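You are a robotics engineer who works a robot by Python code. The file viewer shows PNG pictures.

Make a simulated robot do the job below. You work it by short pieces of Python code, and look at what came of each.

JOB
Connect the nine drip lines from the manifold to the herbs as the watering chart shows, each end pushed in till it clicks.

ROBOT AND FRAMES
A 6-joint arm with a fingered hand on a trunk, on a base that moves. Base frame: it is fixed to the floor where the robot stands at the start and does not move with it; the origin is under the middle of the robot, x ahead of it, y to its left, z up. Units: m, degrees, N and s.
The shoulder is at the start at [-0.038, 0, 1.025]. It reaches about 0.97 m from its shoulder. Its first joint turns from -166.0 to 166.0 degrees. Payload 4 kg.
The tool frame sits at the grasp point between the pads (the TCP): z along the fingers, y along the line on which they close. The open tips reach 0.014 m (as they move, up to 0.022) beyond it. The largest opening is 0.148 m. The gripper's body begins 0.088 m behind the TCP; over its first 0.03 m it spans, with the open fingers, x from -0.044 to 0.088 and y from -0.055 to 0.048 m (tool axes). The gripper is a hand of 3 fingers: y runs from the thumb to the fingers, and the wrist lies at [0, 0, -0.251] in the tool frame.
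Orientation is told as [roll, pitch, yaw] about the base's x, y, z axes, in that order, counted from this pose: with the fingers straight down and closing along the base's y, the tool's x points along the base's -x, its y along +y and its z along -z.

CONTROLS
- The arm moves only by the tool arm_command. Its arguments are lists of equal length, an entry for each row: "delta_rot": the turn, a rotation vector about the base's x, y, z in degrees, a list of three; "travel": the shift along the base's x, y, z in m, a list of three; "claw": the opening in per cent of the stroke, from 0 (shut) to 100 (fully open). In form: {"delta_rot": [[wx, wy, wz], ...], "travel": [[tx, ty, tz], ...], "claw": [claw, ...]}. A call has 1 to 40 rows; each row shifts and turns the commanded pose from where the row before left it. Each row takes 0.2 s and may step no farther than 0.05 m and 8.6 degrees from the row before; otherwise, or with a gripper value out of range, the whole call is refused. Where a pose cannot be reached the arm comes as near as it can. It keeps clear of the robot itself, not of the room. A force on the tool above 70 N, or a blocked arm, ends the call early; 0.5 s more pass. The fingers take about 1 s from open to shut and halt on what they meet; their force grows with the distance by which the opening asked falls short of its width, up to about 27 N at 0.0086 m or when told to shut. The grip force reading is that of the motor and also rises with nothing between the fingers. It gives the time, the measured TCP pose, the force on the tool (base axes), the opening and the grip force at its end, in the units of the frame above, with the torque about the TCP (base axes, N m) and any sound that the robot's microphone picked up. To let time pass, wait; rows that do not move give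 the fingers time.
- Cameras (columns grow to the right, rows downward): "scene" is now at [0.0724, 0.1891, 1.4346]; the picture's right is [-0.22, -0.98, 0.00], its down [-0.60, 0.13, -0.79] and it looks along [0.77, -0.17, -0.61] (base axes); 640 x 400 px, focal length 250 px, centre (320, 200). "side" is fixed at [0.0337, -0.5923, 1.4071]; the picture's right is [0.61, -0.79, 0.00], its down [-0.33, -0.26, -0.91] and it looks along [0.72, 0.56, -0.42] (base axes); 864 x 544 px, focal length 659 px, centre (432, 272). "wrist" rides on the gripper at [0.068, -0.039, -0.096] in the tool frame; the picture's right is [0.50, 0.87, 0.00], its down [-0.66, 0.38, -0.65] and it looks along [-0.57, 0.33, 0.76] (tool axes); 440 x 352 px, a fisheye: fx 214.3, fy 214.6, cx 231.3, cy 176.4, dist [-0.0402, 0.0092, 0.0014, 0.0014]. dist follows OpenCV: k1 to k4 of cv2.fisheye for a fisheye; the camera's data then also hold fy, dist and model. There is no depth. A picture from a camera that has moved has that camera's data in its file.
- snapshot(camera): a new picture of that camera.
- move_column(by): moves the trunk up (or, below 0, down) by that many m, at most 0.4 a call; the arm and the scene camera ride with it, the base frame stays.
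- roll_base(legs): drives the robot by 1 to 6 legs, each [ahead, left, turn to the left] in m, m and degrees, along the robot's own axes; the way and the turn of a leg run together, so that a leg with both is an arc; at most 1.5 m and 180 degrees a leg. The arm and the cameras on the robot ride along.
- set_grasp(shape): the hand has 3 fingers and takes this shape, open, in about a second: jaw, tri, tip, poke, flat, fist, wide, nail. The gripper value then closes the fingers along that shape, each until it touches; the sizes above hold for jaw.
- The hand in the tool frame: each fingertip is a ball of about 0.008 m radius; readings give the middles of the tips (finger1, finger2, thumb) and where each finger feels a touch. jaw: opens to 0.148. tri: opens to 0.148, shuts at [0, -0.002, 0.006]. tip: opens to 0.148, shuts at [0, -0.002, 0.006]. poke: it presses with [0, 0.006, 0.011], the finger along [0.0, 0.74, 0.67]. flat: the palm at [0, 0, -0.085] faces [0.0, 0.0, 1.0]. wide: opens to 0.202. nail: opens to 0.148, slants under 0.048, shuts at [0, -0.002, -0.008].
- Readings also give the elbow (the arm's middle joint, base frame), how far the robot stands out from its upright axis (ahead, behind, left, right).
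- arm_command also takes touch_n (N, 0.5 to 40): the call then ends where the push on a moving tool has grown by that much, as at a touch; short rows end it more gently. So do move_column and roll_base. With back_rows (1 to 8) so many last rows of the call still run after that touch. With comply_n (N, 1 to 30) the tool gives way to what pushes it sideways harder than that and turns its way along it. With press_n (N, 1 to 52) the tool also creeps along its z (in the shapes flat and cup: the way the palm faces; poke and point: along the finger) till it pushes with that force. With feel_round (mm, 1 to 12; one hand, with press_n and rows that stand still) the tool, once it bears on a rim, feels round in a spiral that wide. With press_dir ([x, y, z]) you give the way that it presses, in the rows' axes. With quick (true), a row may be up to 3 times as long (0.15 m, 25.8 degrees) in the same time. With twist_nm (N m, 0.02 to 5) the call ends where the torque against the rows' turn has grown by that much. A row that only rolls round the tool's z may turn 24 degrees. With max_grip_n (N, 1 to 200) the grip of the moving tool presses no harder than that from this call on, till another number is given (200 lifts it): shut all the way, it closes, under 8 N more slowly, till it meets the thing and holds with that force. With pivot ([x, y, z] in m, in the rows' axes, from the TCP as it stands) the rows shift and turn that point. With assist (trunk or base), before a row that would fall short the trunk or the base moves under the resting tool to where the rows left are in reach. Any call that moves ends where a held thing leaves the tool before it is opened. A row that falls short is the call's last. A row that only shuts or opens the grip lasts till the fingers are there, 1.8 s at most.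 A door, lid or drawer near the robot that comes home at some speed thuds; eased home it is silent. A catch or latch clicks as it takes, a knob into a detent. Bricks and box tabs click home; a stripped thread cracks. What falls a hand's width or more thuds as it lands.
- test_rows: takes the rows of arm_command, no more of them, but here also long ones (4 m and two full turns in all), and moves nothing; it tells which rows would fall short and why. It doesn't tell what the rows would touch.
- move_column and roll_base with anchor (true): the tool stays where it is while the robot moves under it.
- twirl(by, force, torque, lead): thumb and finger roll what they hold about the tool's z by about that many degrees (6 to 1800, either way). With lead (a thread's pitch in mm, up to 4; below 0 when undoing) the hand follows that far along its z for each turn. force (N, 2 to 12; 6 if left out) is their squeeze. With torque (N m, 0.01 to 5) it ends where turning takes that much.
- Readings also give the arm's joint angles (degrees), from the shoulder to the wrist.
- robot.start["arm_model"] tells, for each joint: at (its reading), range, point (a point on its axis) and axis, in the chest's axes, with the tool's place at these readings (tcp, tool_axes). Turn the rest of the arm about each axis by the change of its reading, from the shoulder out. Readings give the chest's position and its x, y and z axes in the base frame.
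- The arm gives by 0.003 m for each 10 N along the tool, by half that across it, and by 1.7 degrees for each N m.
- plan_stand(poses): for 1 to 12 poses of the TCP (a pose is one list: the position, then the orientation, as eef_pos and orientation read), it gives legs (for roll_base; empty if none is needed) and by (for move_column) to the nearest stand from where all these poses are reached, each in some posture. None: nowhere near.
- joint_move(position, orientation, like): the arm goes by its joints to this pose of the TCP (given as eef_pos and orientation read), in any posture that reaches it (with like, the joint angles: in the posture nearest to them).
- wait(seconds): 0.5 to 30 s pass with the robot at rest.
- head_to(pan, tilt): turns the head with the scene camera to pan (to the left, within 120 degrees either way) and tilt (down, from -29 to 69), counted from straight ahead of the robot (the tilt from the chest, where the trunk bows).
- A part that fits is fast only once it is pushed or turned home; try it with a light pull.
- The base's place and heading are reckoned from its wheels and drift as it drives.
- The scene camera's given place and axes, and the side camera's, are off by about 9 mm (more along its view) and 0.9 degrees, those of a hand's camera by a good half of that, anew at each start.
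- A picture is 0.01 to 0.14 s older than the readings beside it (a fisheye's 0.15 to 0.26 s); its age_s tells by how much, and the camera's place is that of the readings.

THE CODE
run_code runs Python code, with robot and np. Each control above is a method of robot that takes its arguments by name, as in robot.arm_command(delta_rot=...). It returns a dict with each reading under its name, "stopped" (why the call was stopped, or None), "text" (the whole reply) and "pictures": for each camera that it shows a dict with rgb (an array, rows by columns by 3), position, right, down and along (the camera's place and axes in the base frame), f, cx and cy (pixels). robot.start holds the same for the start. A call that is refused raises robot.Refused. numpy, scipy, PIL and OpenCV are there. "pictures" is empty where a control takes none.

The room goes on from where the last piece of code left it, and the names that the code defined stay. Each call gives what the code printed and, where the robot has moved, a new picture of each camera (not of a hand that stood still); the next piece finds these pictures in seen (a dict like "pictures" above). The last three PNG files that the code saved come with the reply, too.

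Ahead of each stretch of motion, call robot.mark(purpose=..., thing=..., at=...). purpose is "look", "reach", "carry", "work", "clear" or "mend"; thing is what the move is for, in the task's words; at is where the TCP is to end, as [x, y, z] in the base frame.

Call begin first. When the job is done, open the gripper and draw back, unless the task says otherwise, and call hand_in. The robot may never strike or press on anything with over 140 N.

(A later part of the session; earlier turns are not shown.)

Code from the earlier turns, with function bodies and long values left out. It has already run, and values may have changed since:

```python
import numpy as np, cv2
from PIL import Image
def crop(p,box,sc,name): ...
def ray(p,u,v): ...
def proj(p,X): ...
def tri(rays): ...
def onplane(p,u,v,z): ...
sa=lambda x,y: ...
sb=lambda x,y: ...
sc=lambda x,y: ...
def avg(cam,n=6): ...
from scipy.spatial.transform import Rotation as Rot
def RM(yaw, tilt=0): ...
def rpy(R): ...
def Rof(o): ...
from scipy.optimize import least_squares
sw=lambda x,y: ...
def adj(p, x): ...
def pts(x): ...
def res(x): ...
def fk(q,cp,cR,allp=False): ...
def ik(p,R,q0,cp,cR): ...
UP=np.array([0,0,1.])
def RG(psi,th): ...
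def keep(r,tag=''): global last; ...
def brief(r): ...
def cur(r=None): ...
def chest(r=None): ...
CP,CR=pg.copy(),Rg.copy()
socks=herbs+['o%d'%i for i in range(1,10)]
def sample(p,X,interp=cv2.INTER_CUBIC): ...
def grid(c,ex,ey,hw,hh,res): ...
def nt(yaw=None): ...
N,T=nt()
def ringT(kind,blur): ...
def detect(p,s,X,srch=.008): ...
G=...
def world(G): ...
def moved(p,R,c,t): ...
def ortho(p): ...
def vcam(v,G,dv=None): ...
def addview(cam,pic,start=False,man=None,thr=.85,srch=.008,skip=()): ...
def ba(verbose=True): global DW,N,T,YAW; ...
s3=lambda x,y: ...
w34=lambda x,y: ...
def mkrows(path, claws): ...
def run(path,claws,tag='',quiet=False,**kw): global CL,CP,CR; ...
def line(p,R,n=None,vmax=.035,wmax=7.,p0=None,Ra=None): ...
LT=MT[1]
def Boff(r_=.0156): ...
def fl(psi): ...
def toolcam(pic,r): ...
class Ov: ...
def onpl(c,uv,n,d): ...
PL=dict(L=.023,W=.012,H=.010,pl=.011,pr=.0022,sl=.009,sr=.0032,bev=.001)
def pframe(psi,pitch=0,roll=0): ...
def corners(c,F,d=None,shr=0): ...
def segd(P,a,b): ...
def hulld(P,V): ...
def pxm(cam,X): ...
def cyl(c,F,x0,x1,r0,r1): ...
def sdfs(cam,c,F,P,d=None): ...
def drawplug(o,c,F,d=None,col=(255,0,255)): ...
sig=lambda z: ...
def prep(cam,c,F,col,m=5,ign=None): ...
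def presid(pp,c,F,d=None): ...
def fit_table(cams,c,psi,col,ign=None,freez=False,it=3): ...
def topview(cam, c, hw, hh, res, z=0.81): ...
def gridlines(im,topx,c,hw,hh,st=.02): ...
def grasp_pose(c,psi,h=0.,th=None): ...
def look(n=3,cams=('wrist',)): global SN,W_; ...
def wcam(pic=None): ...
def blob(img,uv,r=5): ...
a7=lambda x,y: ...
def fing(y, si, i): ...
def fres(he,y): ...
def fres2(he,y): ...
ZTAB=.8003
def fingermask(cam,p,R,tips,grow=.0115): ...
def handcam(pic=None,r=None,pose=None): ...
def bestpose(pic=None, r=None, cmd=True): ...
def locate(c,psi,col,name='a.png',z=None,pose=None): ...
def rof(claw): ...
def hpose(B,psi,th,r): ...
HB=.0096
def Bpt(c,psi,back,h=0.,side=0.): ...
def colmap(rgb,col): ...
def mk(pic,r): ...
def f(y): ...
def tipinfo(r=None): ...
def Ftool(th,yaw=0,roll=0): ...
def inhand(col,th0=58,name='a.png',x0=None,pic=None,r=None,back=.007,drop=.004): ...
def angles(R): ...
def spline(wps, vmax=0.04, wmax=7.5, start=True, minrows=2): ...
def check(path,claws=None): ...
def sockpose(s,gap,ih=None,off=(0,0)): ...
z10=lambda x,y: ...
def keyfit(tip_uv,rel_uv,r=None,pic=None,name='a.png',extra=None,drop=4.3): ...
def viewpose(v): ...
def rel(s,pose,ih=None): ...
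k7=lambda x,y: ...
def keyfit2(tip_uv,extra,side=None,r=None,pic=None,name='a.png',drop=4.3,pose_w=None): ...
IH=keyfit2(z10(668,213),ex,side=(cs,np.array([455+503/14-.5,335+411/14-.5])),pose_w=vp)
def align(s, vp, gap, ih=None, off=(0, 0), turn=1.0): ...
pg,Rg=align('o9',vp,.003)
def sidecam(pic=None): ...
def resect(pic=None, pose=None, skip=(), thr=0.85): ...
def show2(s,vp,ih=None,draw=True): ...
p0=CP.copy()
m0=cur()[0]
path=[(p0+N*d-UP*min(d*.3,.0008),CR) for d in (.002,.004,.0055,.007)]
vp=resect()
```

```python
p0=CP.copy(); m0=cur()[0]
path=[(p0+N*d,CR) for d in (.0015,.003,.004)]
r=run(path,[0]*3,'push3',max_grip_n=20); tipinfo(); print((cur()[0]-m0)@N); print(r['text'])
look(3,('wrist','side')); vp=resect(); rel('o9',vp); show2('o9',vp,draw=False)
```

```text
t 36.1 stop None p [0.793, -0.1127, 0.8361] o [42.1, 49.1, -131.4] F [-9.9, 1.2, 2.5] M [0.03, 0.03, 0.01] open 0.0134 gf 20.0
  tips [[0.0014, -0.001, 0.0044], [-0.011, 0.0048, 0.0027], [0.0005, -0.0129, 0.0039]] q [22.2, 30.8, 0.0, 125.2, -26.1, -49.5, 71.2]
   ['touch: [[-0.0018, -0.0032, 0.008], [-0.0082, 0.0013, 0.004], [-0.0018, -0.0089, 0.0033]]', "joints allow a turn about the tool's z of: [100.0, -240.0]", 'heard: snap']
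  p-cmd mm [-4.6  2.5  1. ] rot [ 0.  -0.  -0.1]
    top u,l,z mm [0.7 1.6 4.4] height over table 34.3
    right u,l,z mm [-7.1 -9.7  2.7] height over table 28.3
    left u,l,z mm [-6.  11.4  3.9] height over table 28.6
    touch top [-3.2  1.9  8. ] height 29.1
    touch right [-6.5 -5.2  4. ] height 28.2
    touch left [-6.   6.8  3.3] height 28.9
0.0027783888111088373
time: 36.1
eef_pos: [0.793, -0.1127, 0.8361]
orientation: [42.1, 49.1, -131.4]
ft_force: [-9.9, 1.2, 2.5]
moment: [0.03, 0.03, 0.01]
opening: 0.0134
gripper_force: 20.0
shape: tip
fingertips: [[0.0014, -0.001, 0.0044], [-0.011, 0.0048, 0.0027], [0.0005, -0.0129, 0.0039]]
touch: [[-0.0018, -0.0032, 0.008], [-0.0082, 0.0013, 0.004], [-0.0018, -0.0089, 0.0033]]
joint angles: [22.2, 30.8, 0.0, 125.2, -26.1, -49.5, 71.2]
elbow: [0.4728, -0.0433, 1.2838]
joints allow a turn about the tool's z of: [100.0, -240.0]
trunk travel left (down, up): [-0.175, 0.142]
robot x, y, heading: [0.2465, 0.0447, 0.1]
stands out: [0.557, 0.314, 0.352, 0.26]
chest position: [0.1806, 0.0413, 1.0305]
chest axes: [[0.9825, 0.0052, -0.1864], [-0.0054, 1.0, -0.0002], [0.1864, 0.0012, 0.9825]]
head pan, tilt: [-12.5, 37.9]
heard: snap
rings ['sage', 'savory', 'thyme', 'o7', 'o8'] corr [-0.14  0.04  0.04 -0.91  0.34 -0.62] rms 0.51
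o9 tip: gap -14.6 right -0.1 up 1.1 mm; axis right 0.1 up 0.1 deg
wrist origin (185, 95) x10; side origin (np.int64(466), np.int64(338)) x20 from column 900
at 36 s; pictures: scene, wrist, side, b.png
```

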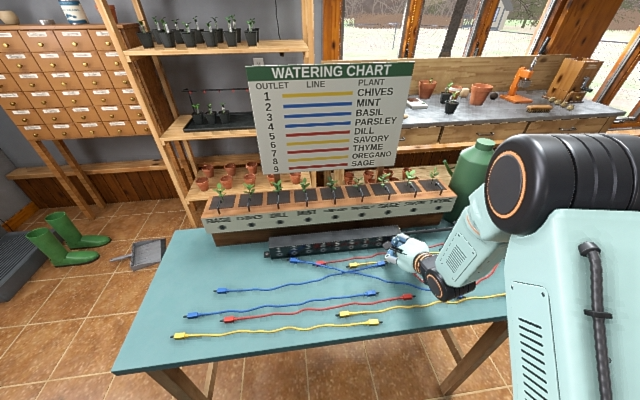

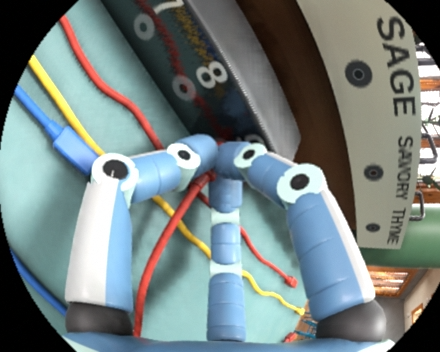

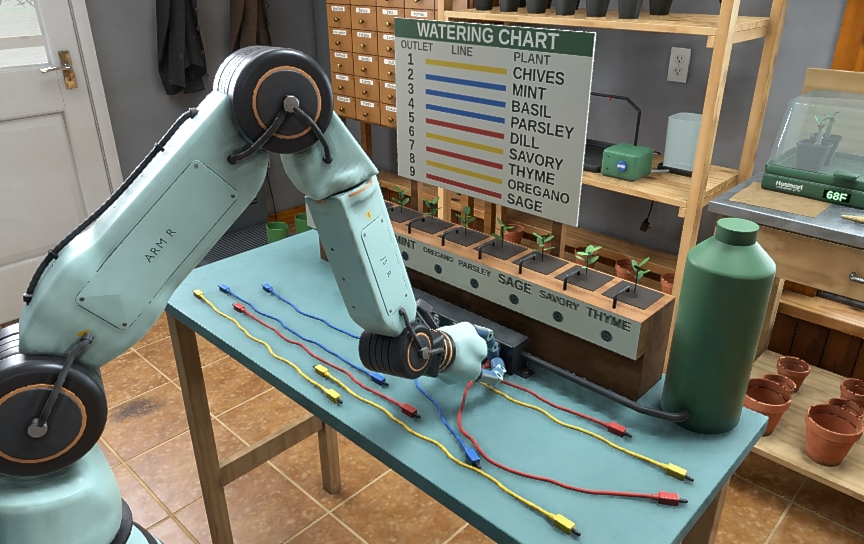

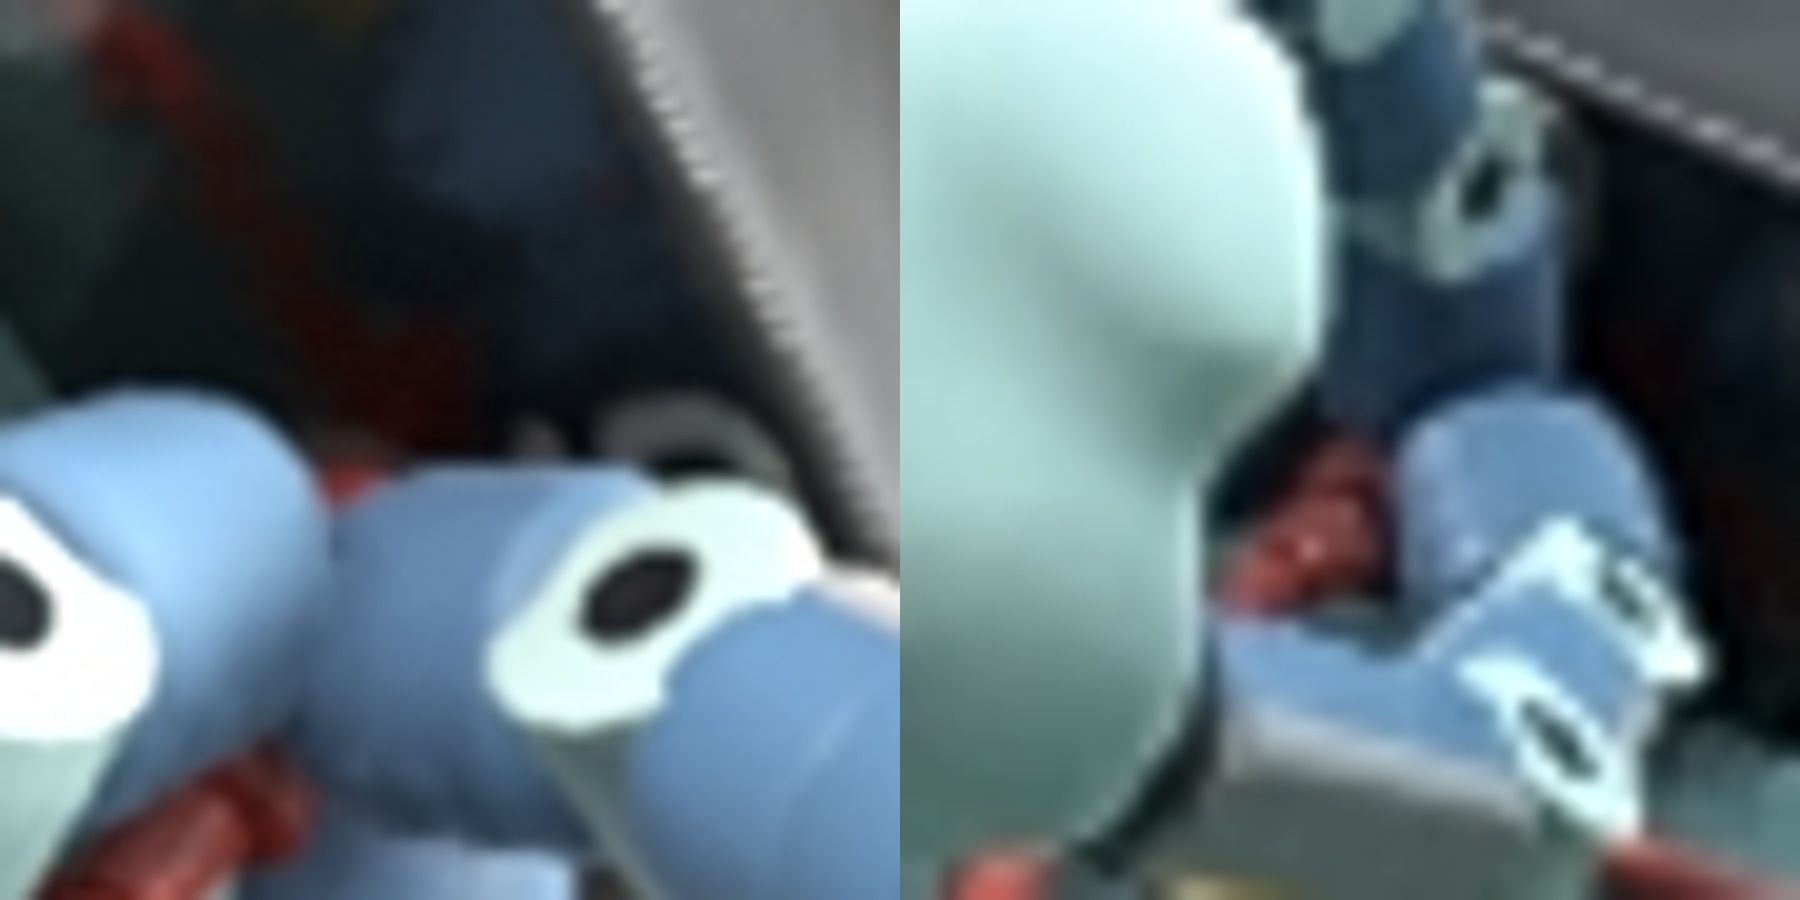

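```python
def release_rows(cl=15):
    p0=CP.copy()
    return [(p0-N*.003,CR),(p0-N*.0055,CR),(p0-N*.009+UP*.002,CR),(p0-N*.016+UP*.010,CR)],[9,13,cl,cl]
robot.mark(purpose="clear",thing="red drip line at outlet 9",at=[float(v) for v in cur()[0]-N*.016+UP*.01])
path,cl=release_rows(16); r=run(path,cl,'release',max_grip_n=10); tipinfo()
look(2); Ov(handcam(),(150,90,300,210),6).save('b.png')
robot.mark(purpose="reach",thing="blue drip line, manifold end",at=[.80,.17,.84])
pg,Rg=hpose(np.array([.795,.165,ZTAB+HB+.035]),35,38,rof(16))
path=spline([(CP-N*.015+UP*.035+[0,.04,0],5,55),(pg+[-.012,-.06,.02],25,42),(pg,35,38)])
check(path)
r=run(path+[path[-1]]*2,[16]*(len(path)+2),'toB3L')
look(3,('wrist','side','scene')); vp=resect()
cm=handcam(pose=vp); c=np.array([.79,.17]); im,tp=topview(cm,c,.11,.065,.00015,z=ZTAB+.004); gridlines(im,tp,c,.11,.065,.01); Image.fromarray(im).save('a.png')
```

```text
t 37.4 stop None p [0.7828, -0.1116, 0.8429] o [42.2, 49.2, -131.3] F [-0.3, -0.7, -0.3] M [-0.01, 0.01, 0.01] open 0.0228 gf 0.1
  tips [[0.0139, 0.0068, 0.0051], [-0.0149, 0.0078, 0.005], [0.0006, -0.0181, 0.0057]] q [22.7, 28.8, 0.0, 127.7, -26.6, -50.2, 71.1]
   ["joints allow a turn about the tool's z of: [100.0, -240.0]"]
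  p-cmd mm [ 1.2  2.1 -2.2] rot [ 0.03 -0.12 -0.08]
    top u,l,z mm [15.4  1.1  5.1] height over table 53.6
    right u,l,z mm [ -9.  -14.2   5. ] height over table 32.3
    left u,l,z mm [-8.5 16.   5.7] height over table 32.4
11 rows: every row is in reach
fingertips at the last pose, as now bent (base frame): [[0.811, 0.178, 0.86], [0.805, 0.154, 0.846], [0.787, 0.18, 0.846]]
  qmin [ -5.  16.   0. 113. -91. -48.  72.] qmax [ 23.  27.   0. 130. -29. -17. 126.] max step [ 4.  4.  0.  3. 12.  6. 10.]
t 40.2 stop None p [0.7998, 0.1695, 0.8542] o [21.2, 32.1, -109.1] F [0.0, -0.4, 0.1] M [0.03, 0.0, -0.01] open 0.0234 gf 0.0
  tips [[0.0178, 0.01, 0.0058], [-0.0173, 0.0105, 0.0057], [0.0, -0.0195, 0.0066]] q [-4.8, 22.6, 0.0, 112.2, -92.1, -17.0, 127.3]
   ['mean force: [0.03, 0.21, 0.05]', "joints allow a turn about the tool's z of: [40.0, -300.0]"]
  p-cmd mm [ 1.4  2.1 -1.5] rot [-0.08  0.15 -0.26]
rings ['dill', 'o1', 'o2'] corr [-0.12  0.01  0.04 -0.48 -1.18 -0.49] rms 0.59
at 40 s; pictures: scene, wrist, side, b.png, a.png
```

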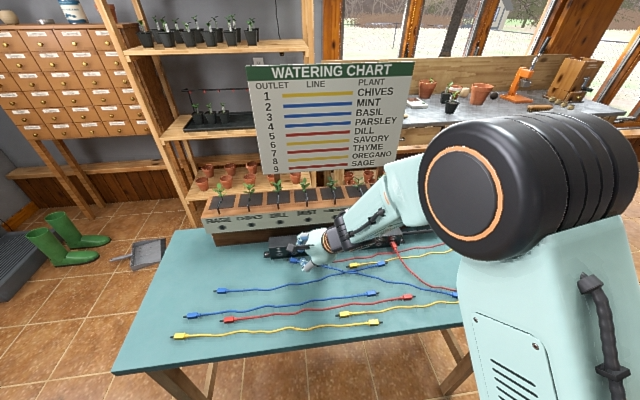

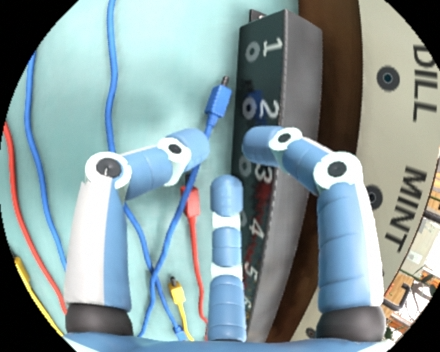

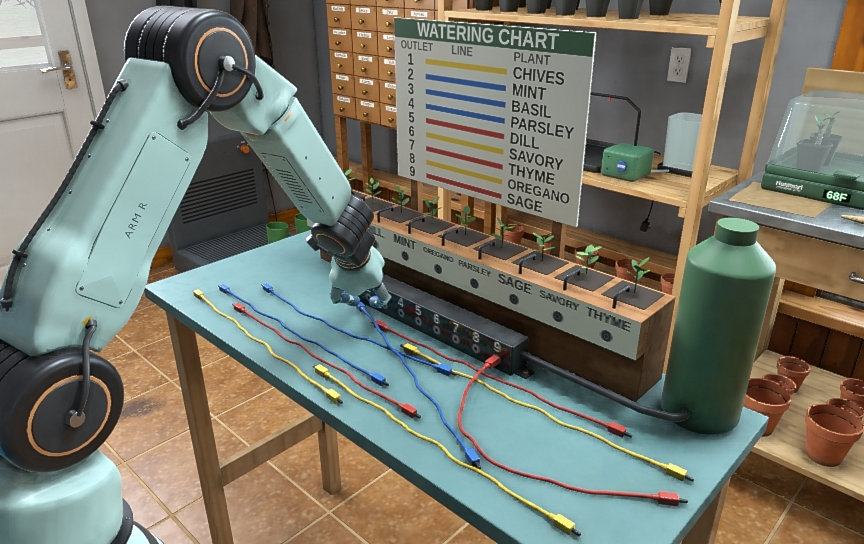

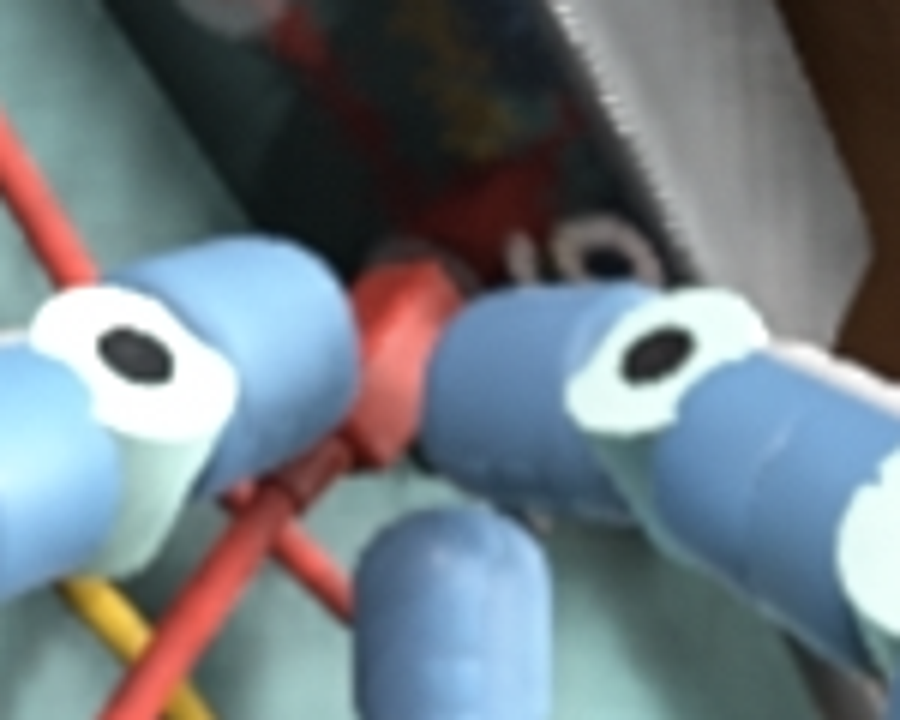

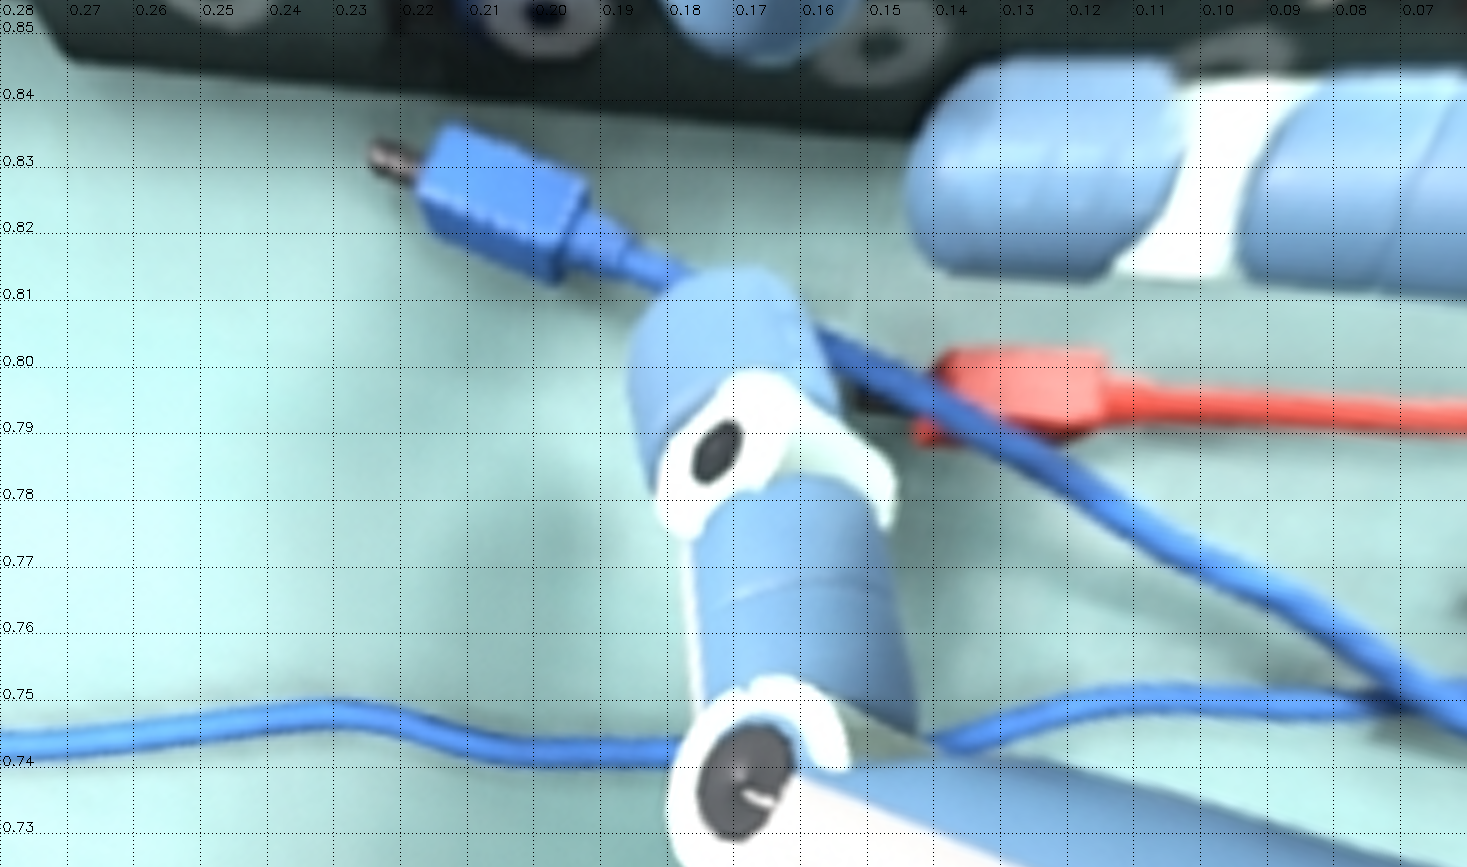

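```python
dcm=CP-vp[0]; print(dcm)
def hp(x,y,h,ps,th,cl): return hpose(np.array([x,y,ZTAB+HB+h])+dcm,ps,th,rof(cl))
wps=[(.802,.170,.024,38,38,16),(.8075,.174,.010,40,38,16),(.808,.174,.002,40,38,16),(.803,.175,.0012,44,39,16),(.796,.177,.0012,50,41,16),(.789,.180,.0012,56,43,16),(.786,.183,.0012,60,45,16),(.786,.183,.0012,60,45,16),(.786,.183,.0012,60,45,16)]
path=[hp(*w) for w in wps]; check(path)
r=run(path,[w[-1] for w in wps],'hookB3'); tipinfo()
look(3); vp=resect()
cm=handcam(pose=vp); c=np.array([.79,.19]); im,tp=topview(cm,c,.08,.05,.00012,z=ZTAB+.005); gridlines(im,tp,c,.08,.05,.01); Image.fromarray(im).save('b.png')
```

```text
[-0.0009 -0.001   0.001 ]
9 rows: every row is in reach
fingertips at the last pose, as now bent (base frame): [[0.797, 0.202, 0.833], [0.801, 0.175, 0.812], [0.772, 0.192, 0.812]]
  qmin [ -4.  25.   0. 107. -96. -39. 106.] qmax [  1.  31.   0. 110. -90. -19. 125.] max step [2. 3. 0. 2. 2. 5. 5.]
t 42.3 stop None p [0.7883, 0.186, 0.8232] o [26.4, 37.8, -80.9] F [-1.2, -0.4, -0.3] M [0.01, 0.0, 0.0] open 0.0234 gf 0.2
  tips [[0.0178, 0.01, 0.0058], [-0.0173, 0.0105, 0.0057], [0.0, -0.0195, 0.0066]] q [1.4, 31.2, 0.0, 107.0, -96.7, -38.7, 106.7]
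   ['mean force: [0.18, -0.45, 0.28]', "joints allow a turn about the tool's z of: [60.0, -280.0]"]
  p-cmd mm [ 1.8  1.6 -0.1] rot [ 0.02  0.13 -0.03]
    top u,l,z mm [20.4  0.2  5.8] height over table 33.2
    right u,l,z mm [ -9.7 -17.7   5.7] height over table 12.0
    left u,l,z mm [-9.8 16.9  6.6] height over table 11.4
rings ['chives', 'dill', 'o1', 'o3'] corr [-0.14 -0.02  0.04 -0.66 -1.27 -0.72] rms 0.66
at 42 s; pictures: scene, wrist, side, b.png
```

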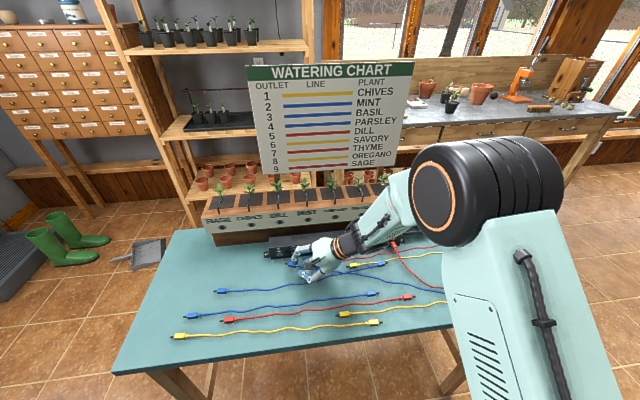

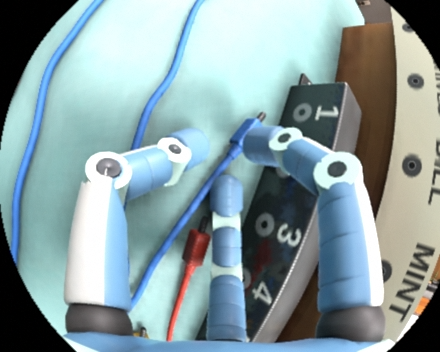

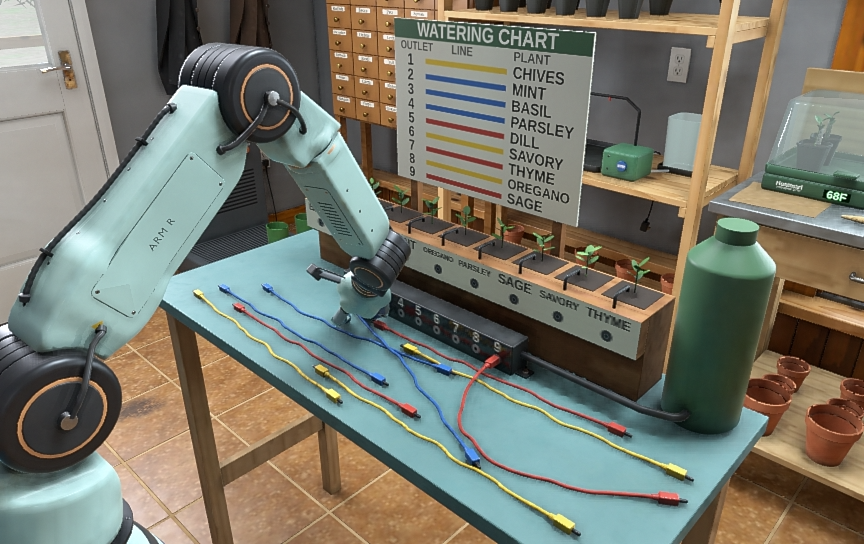

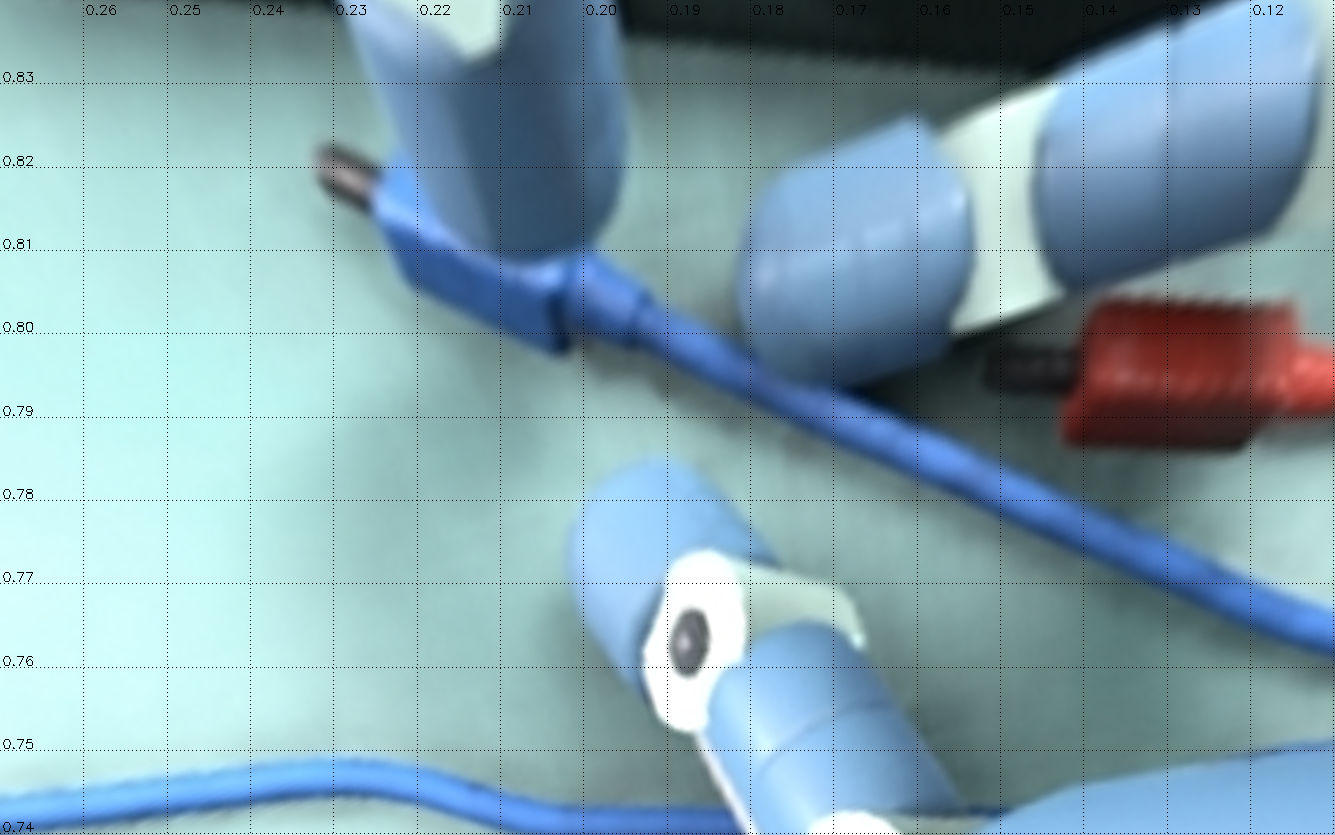

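```python
cB_,psB,dcm=locate([.809,.211],61,'B',pose=vp)
def touched(r=None):
    t=(r or last).get('touch')
    if not t or t[1] is None or t[2] is None: return False
    a,b=np.array(t[1])@LT,np.array(t[2])@LT
    return 0.008<b-a<0.0145
def pinch(c,psi,dcm,th=46,back=.0065,pre=(),cl0=15,side=0.,hfin=-.0027,tag='pinch'):
    path=list(pre); cl=[cl0]*len(path)
    for h,rr,k in ((.0003,rof(cl0),cl0),(-.0007,.0178,10),(-.002,.0168,5),(hfin,.0162,0),(hfin,.0162,0),(hfin,.0162,0)):
        path.append(hpose(Bpt(c,psi,back,h,side)+dcm,psi,th,rr)); cl.append(k)
    r=run(path,cl,tag,max_grip_n=10)
    for _ in range(2):
        if touched() and r['gripper_force']>3: break
        r=run([(CP,CR)]*2,[0,0],tag,quiet=True)
    print('gf',r['gripper_force'],'F',r['ft_force']); tipinfo(); return touched()
```

```text
plug [0.8103 0.2115 0.8053] 63.3 err 0.082 cmd-pose mm [-0.8 -0.2  0.6]
at 42 s; pictures: a.png
```

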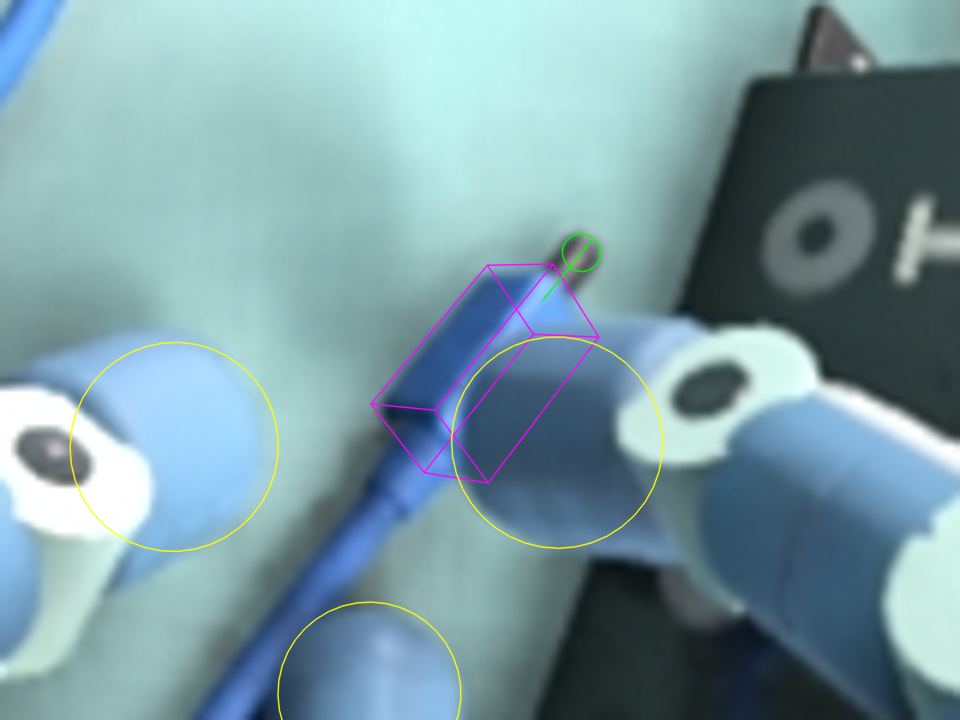

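```python
ps=59
pre=[hpose(Bpt(cB_,63,b,.001,sd)+dcm,ps,46,rof(16)) for b,sd in ((.026,.003),(.016,.0015),(.009,.0015))]
ok=pinch(cB_,ps,dcm,pre=pre,cl0=16,side=.0015); print(ok)
def lift(h=.028):
    r=run([(CP+UP*d,CR) for d in (.002,.005,.011,.019,h-.002,h)]+[(CP+UP*h,CR)],[0]*7,'lift'); tipinfo(); look(3); return not r['stopped']
if ok:
    robot.mark(purpose="carry",thing="blue drip line, manifold end, to outlet 2",at=[float(v) for v in DW['o2']-N*.02+UP*.012])
    # rise while drawing back from the manifold, so that the plug is seen against the table
    p0=CP.copy()
    r=run([(p0+UP*d-N*b,CR) for d,b in ((.002,0),(.005,0),(.010,.002),(.016,.008),(.021,.016),(.023,.020),(.023,.020))],[0]*7,'lift'); tipinfo()
look(3); Ov(handcam(),(165,115,275,205),10).save('a.png')
```

```text
t 44.5 stop None p [0.8071, 0.2094, 0.8174] o [27.3, 38.5, -81.2] F [0.6, 0.0, 1.1] M [0.0, 0.02, -0.02] open 0.0134 gf 6.7
  tips [[0.0044, 0.0032, 0.0022], [-0.0104, 0.0079, 0.0054], [0.0002, -0.0132, 0.0045]] q [-1.2, 33.7, 0.0, 103.7, -93.9, -37.3, 107.2]
   ['mean force: [-0.32, -0.62, 2.25]', 'touch: [[-0.0003, 0.006, 0.0097], [-0.0069, 0.0024, 0.0055], [-0.003, -0.0098, 0.0067]]', "joints allow a turn about the tool's z of: [60.0, -280.0]"]
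  p-cmd mm [ 1.6  1.9 -0.4] rot [-0.04  0.05  0.11]
gf 6.7 F [0.6, 0.0, 1.1]
    top u,l,z mm [ 5.4 -0.6  2.2] height over table 19.5
    right u,l,z mm [ -5.1 -12.    5.4] height over table 9.7
    left u,l,z mm [-6.4 11.5  4.5] height over table 9.4
    touch top [ 2.7 -5.3  9.7] height 12.3
    touch right [-4.8 -5.5  5.5] height 9.8
    touch left [-7.5  7.   6.7] height 7.1
True
t 46.2 stop None p [0.7874, 0.2115, 0.8409] o [27.3, 38.5, -81.2] F [0.0, 0.2, 0.6] M [-0.01, -0.01, 0.0] open 0.0146 gf 4.3
  tips [[0.0081, 0.0039, 0.0035], [-0.0123, 0.0077, 0.0053], [-0.0001, -0.0138, 0.0044]] q [-1.5, 29.0, 0.0, 108.4, -93.6, -37.0, 107.1]
   ['touch: [-, [-0.0097, 0.0013, 0.0042], [-0.0035, -0.0086, 0.0036]]', "joints allow a turn about the tool's z of: [60.0, -280.0]"]
  p-cmd mm [1.8 2.1 0.1] rot [-0.04  0.05  0.11]
    top u,l,z mm [9.  0.7 3.5] height over table 44.6
    right u,l,z mm [ -6.8 -12.8   5.3] height over table 32.0
    left u,l,z mm [-7.  11.9  4.4] height over table 32.5
    touch right [-7.8 -6.   4.2] height 32.1
    touch left [-7.3  5.7  3.6] height 32.8
at 46 s; pictures: scene, wrist, side, a.png
```

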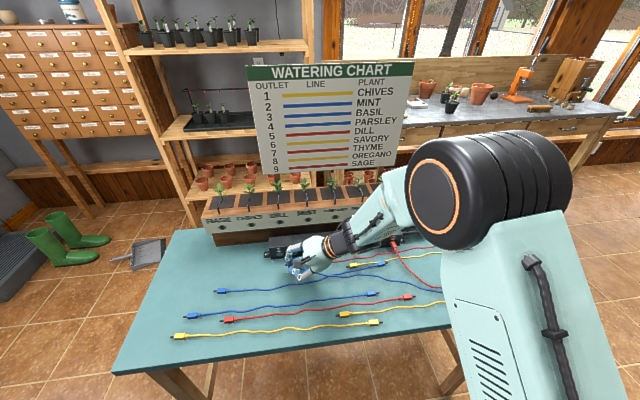

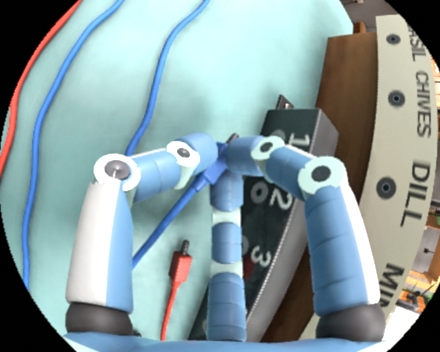

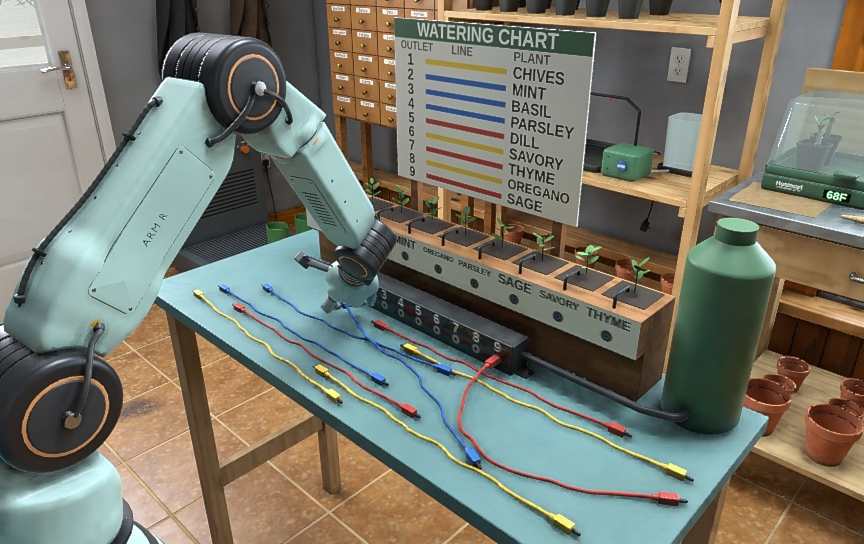

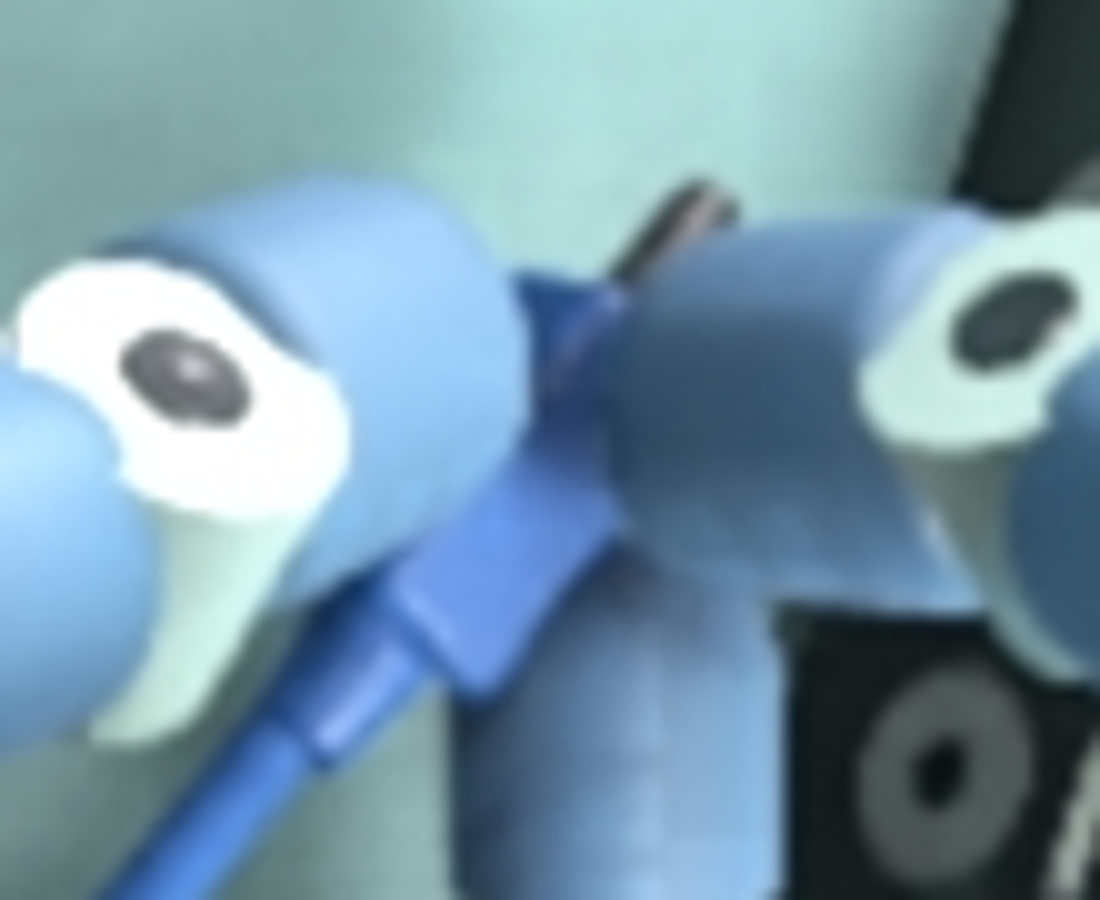

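```python
IH=keyfit2(z10(699,214),[((1,1,1),z10(622,290)),((-1,1,1),z10(395,585)),((-1,-1,1),z10(485,695))],drop=4)
IHa=inhand('B',th0=48,name='b.png',x0=IH['x'])
```

```text
in hand: th,yaw,roll,fwd,left,up [45.   4.6  6.6  3.9  0.2 -4.4] sd [1.5 1.2 3.8 0.4 0.5 0.7] res [-0.   0.4  0.3 -0.5 -0.3  0.3  0.4 -0.6 -0.7  1.1  0.8 -0.5  0.3 -0.3] tip u,l,z [ 8.9  2.3 26.8]
in hand: th,yaw,roll,fwd,left,up [49.1  3.2  7.5  1.3  2.7  0.1] err 0.197 tip u,l,z [ 9.2  3.7 22.7]
at 46 s; pictures: a.png, b.png
```

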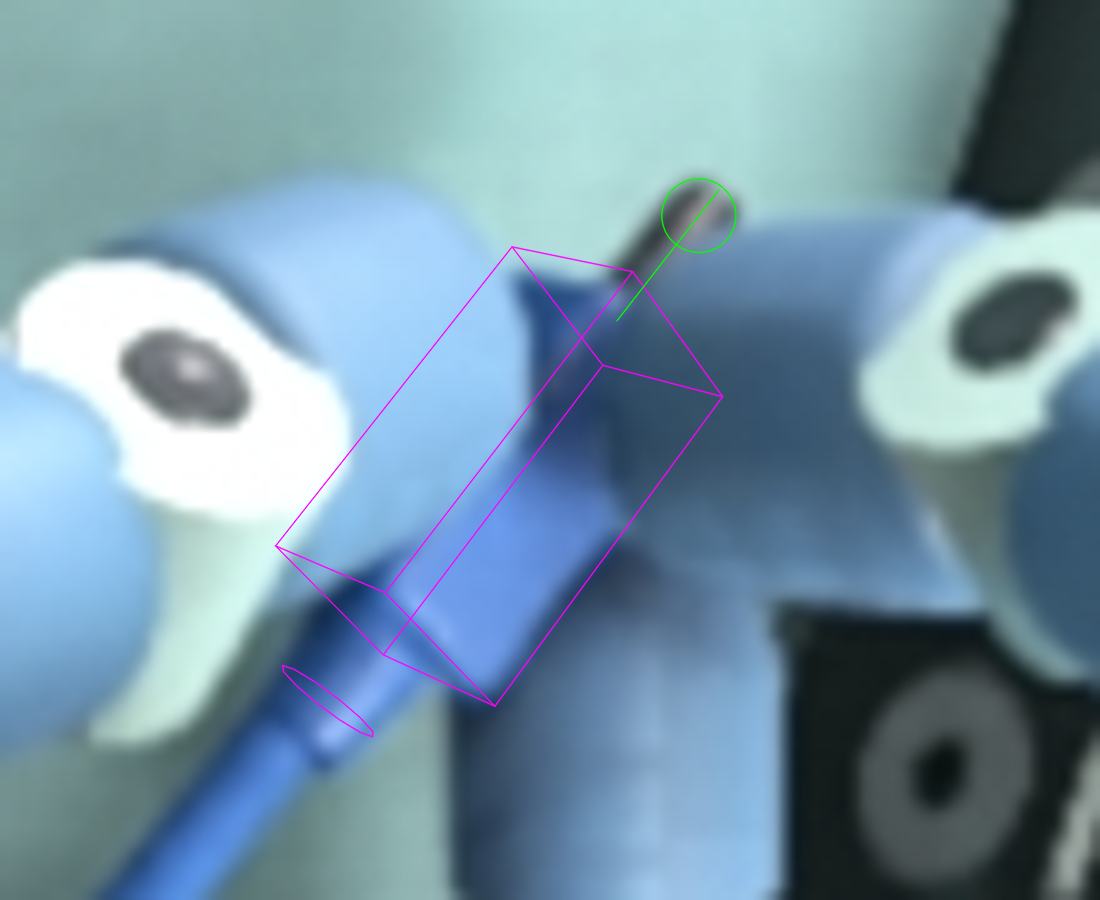

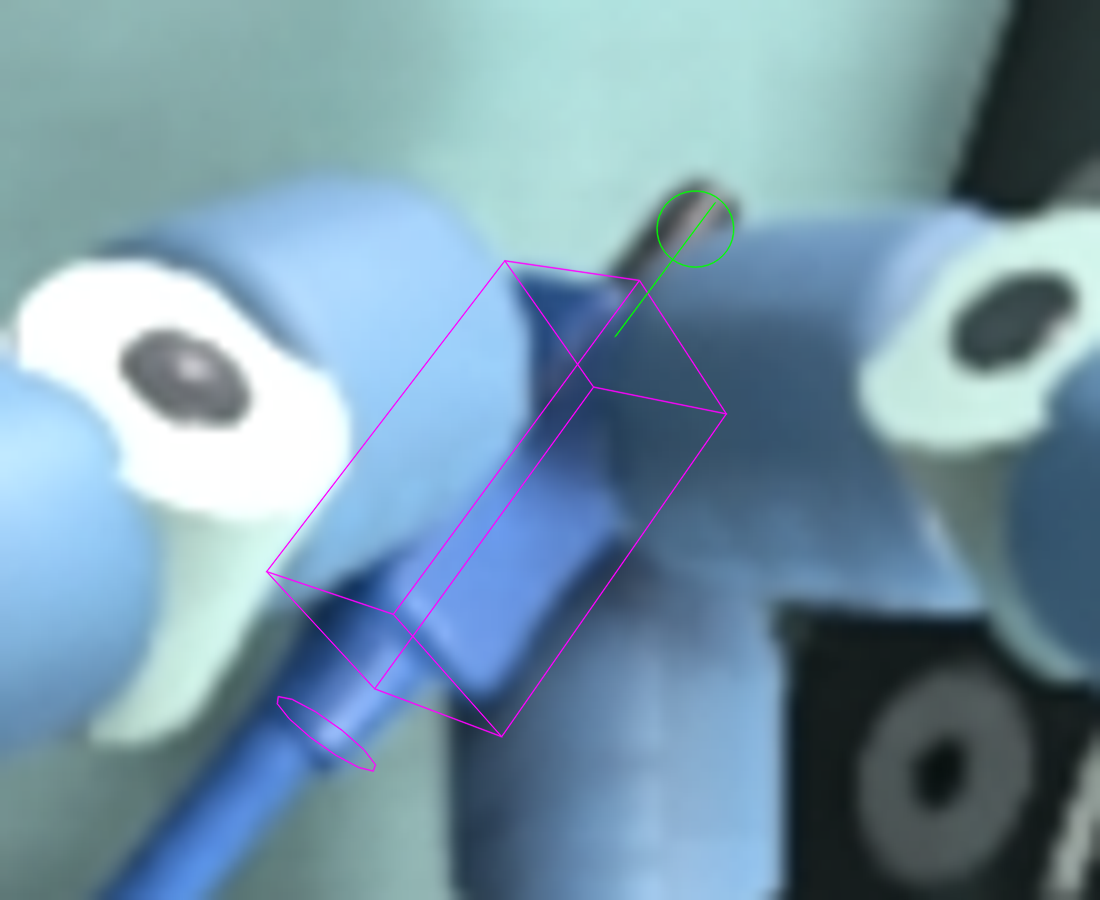

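```python
dcm=CP-bestpose(cmd=False)[0]; print(dcm)
dcm=np.array([-.001,-.001,.0005])
pg,ps,th=sockpose('o2',.012); pg=pg+dcm; print(pg,ps,th)
path=spline([(pg-N*.006+UP*.003,25,th),(pg,ps,th)],wmax=6.5)
check(path)
q=np.array(last['joint angles'],float)
for p,R in path: q,e=ik(p,R,q,*chest()); print(np.round(q))
```

```text
[-0.0013 -0.0012  0.0001]
[0.8025 0.2011 0.834 ] -9.92350921721087 45.00868450562626
14 rows: every row is in reach
fingertips at the last pose, as now bent (base frame): [[0.812, 0.202, 0.838], [0.801, 0.191, 0.825], [0.805, 0.215, 0.825]]
  qmin [-25.  25.   0. 109. -91. -36.  19.] qmax [ -2.  29.   0. 119.  67. -19. 106.] max step [ 2.  1.  0.  2. 19.  4. 12.]
[ -2.  29.   0. 109. -91. -36. 106.]
[ -2.  28.   0. 111. -86. -33. 105.]
[ -4.  27.   0. 113. -79. -30. 102.]
[ -5.  26.   0. 115. -68. -27.  97.]
[ -7.  26.   0. 117. -56. -24.  91.]
[ -9.  25.   0. 118. -41. -21.  82.]
[-11.  25.   0. 119. -23. -20.  71.]
[-14.  25.   0. 119.  -4. -19.  59.]
[-16.  25.   0. 119.  14. -20.  47.]
[-19.  26.   0. 118.  31. -22.  37.]
[-21.  26.   0. 117.  46. -24.  29.]
[-23.  27.   0. 115.  57. -27.  23.]
[-24.  28.   0. 114.  64. -28.  20.]
[-25.  28.   0. 114.  67. -30.  19.]
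at 46 s; pictures: scene, wrist, side
```

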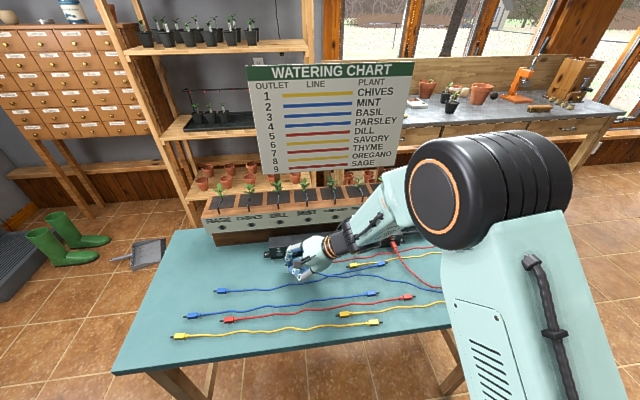

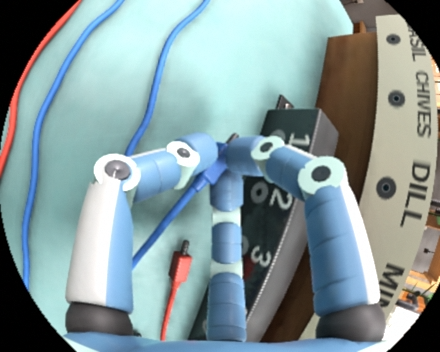

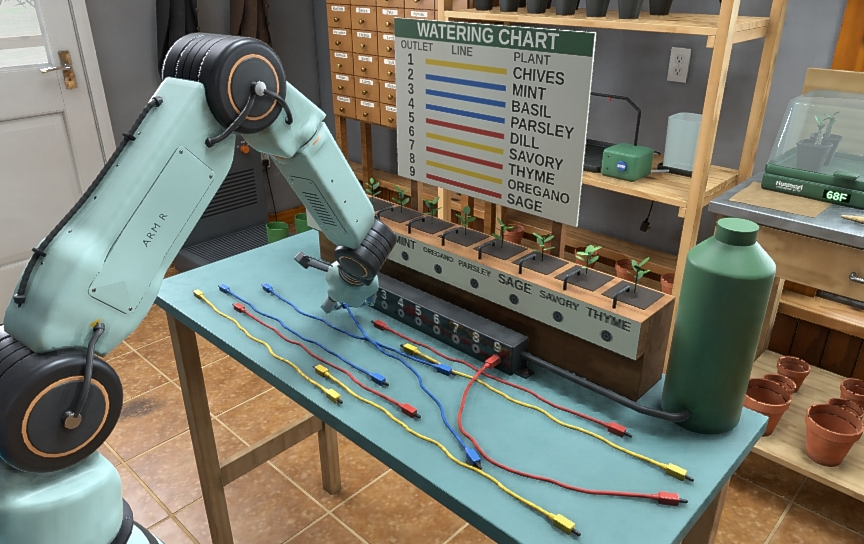

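```python
pg,ps,th=sockpose('o2',.009); pg=pg+dcm
path=spline([(pg-N*.008+UP*.003,25,th),(pg,ps,th)],wmax=6.5)
r=run(path+[path[-1]]*2,[0]*(len(path)+2),'carry'); tipinfo()
look(3,('wrist','side')); vp=resect(); rel('o2',vp); show2('o2',vp); Ov(handcam(),(165,115,275,205),10).save('a.png')
```

```text
t 49.5 stop None p [0.8065, 0.2018, 0.833] o [26.6, 38.0, -150.7] F [-0.9, 0.0, -0.1] M [0.0, 0.03, 0.05] open 0.0145 gf 4.1
  tips [[0.0081, 0.0039, 0.0035], [-0.0123, 0.0077, 0.0053], [0.0001, -0.0146, 0.0053]] q [-24.4, 28.5, 0.0, 112.8, 67.1, -29.2, 18.3]
   ['mean force: [-0.31, 0.04, -0.31]', 'touch: [-, [-0.0089, 0.0011, 0.0042], [-0.002, -0.0091, 0.0062]]', "joints allow a turn about the tool's z of: [150.0, -190.0]"]
  p-cmd mm [ 1.   0.9 -1. ] rot [ 0.09 -0.21 -0.03]
    top u,l,z mm [9.  0.7 3.5] height over table 36.6
    right u,l,z mm [ -6.8 -12.8   5.3] height over table 24.1
    left u,l,z mm [-7.2 12.7  5.3] height over table 23.9
    touch right [-7.2 -5.4  4.2] height 24.6
    touch left [-6.3  6.9  6.2] height 23.9
rings ['mint', 'oreg', 'pars', 'sage', 'savory', 'o1'] corr [-0.1   0.07  0.05  0.27 -0.43 -1.03] rms 0.44
o2 tip: gap 9.4 right 0.2 up -1.0 mm; axis right -0.1 up 0.0 deg
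wrist origin (185, 95) x10; side origin (np.int64(338), np.int64(276)) x20 from column 900
at 50 s; pictures: scene, wrist, side, b.png, a.png
```

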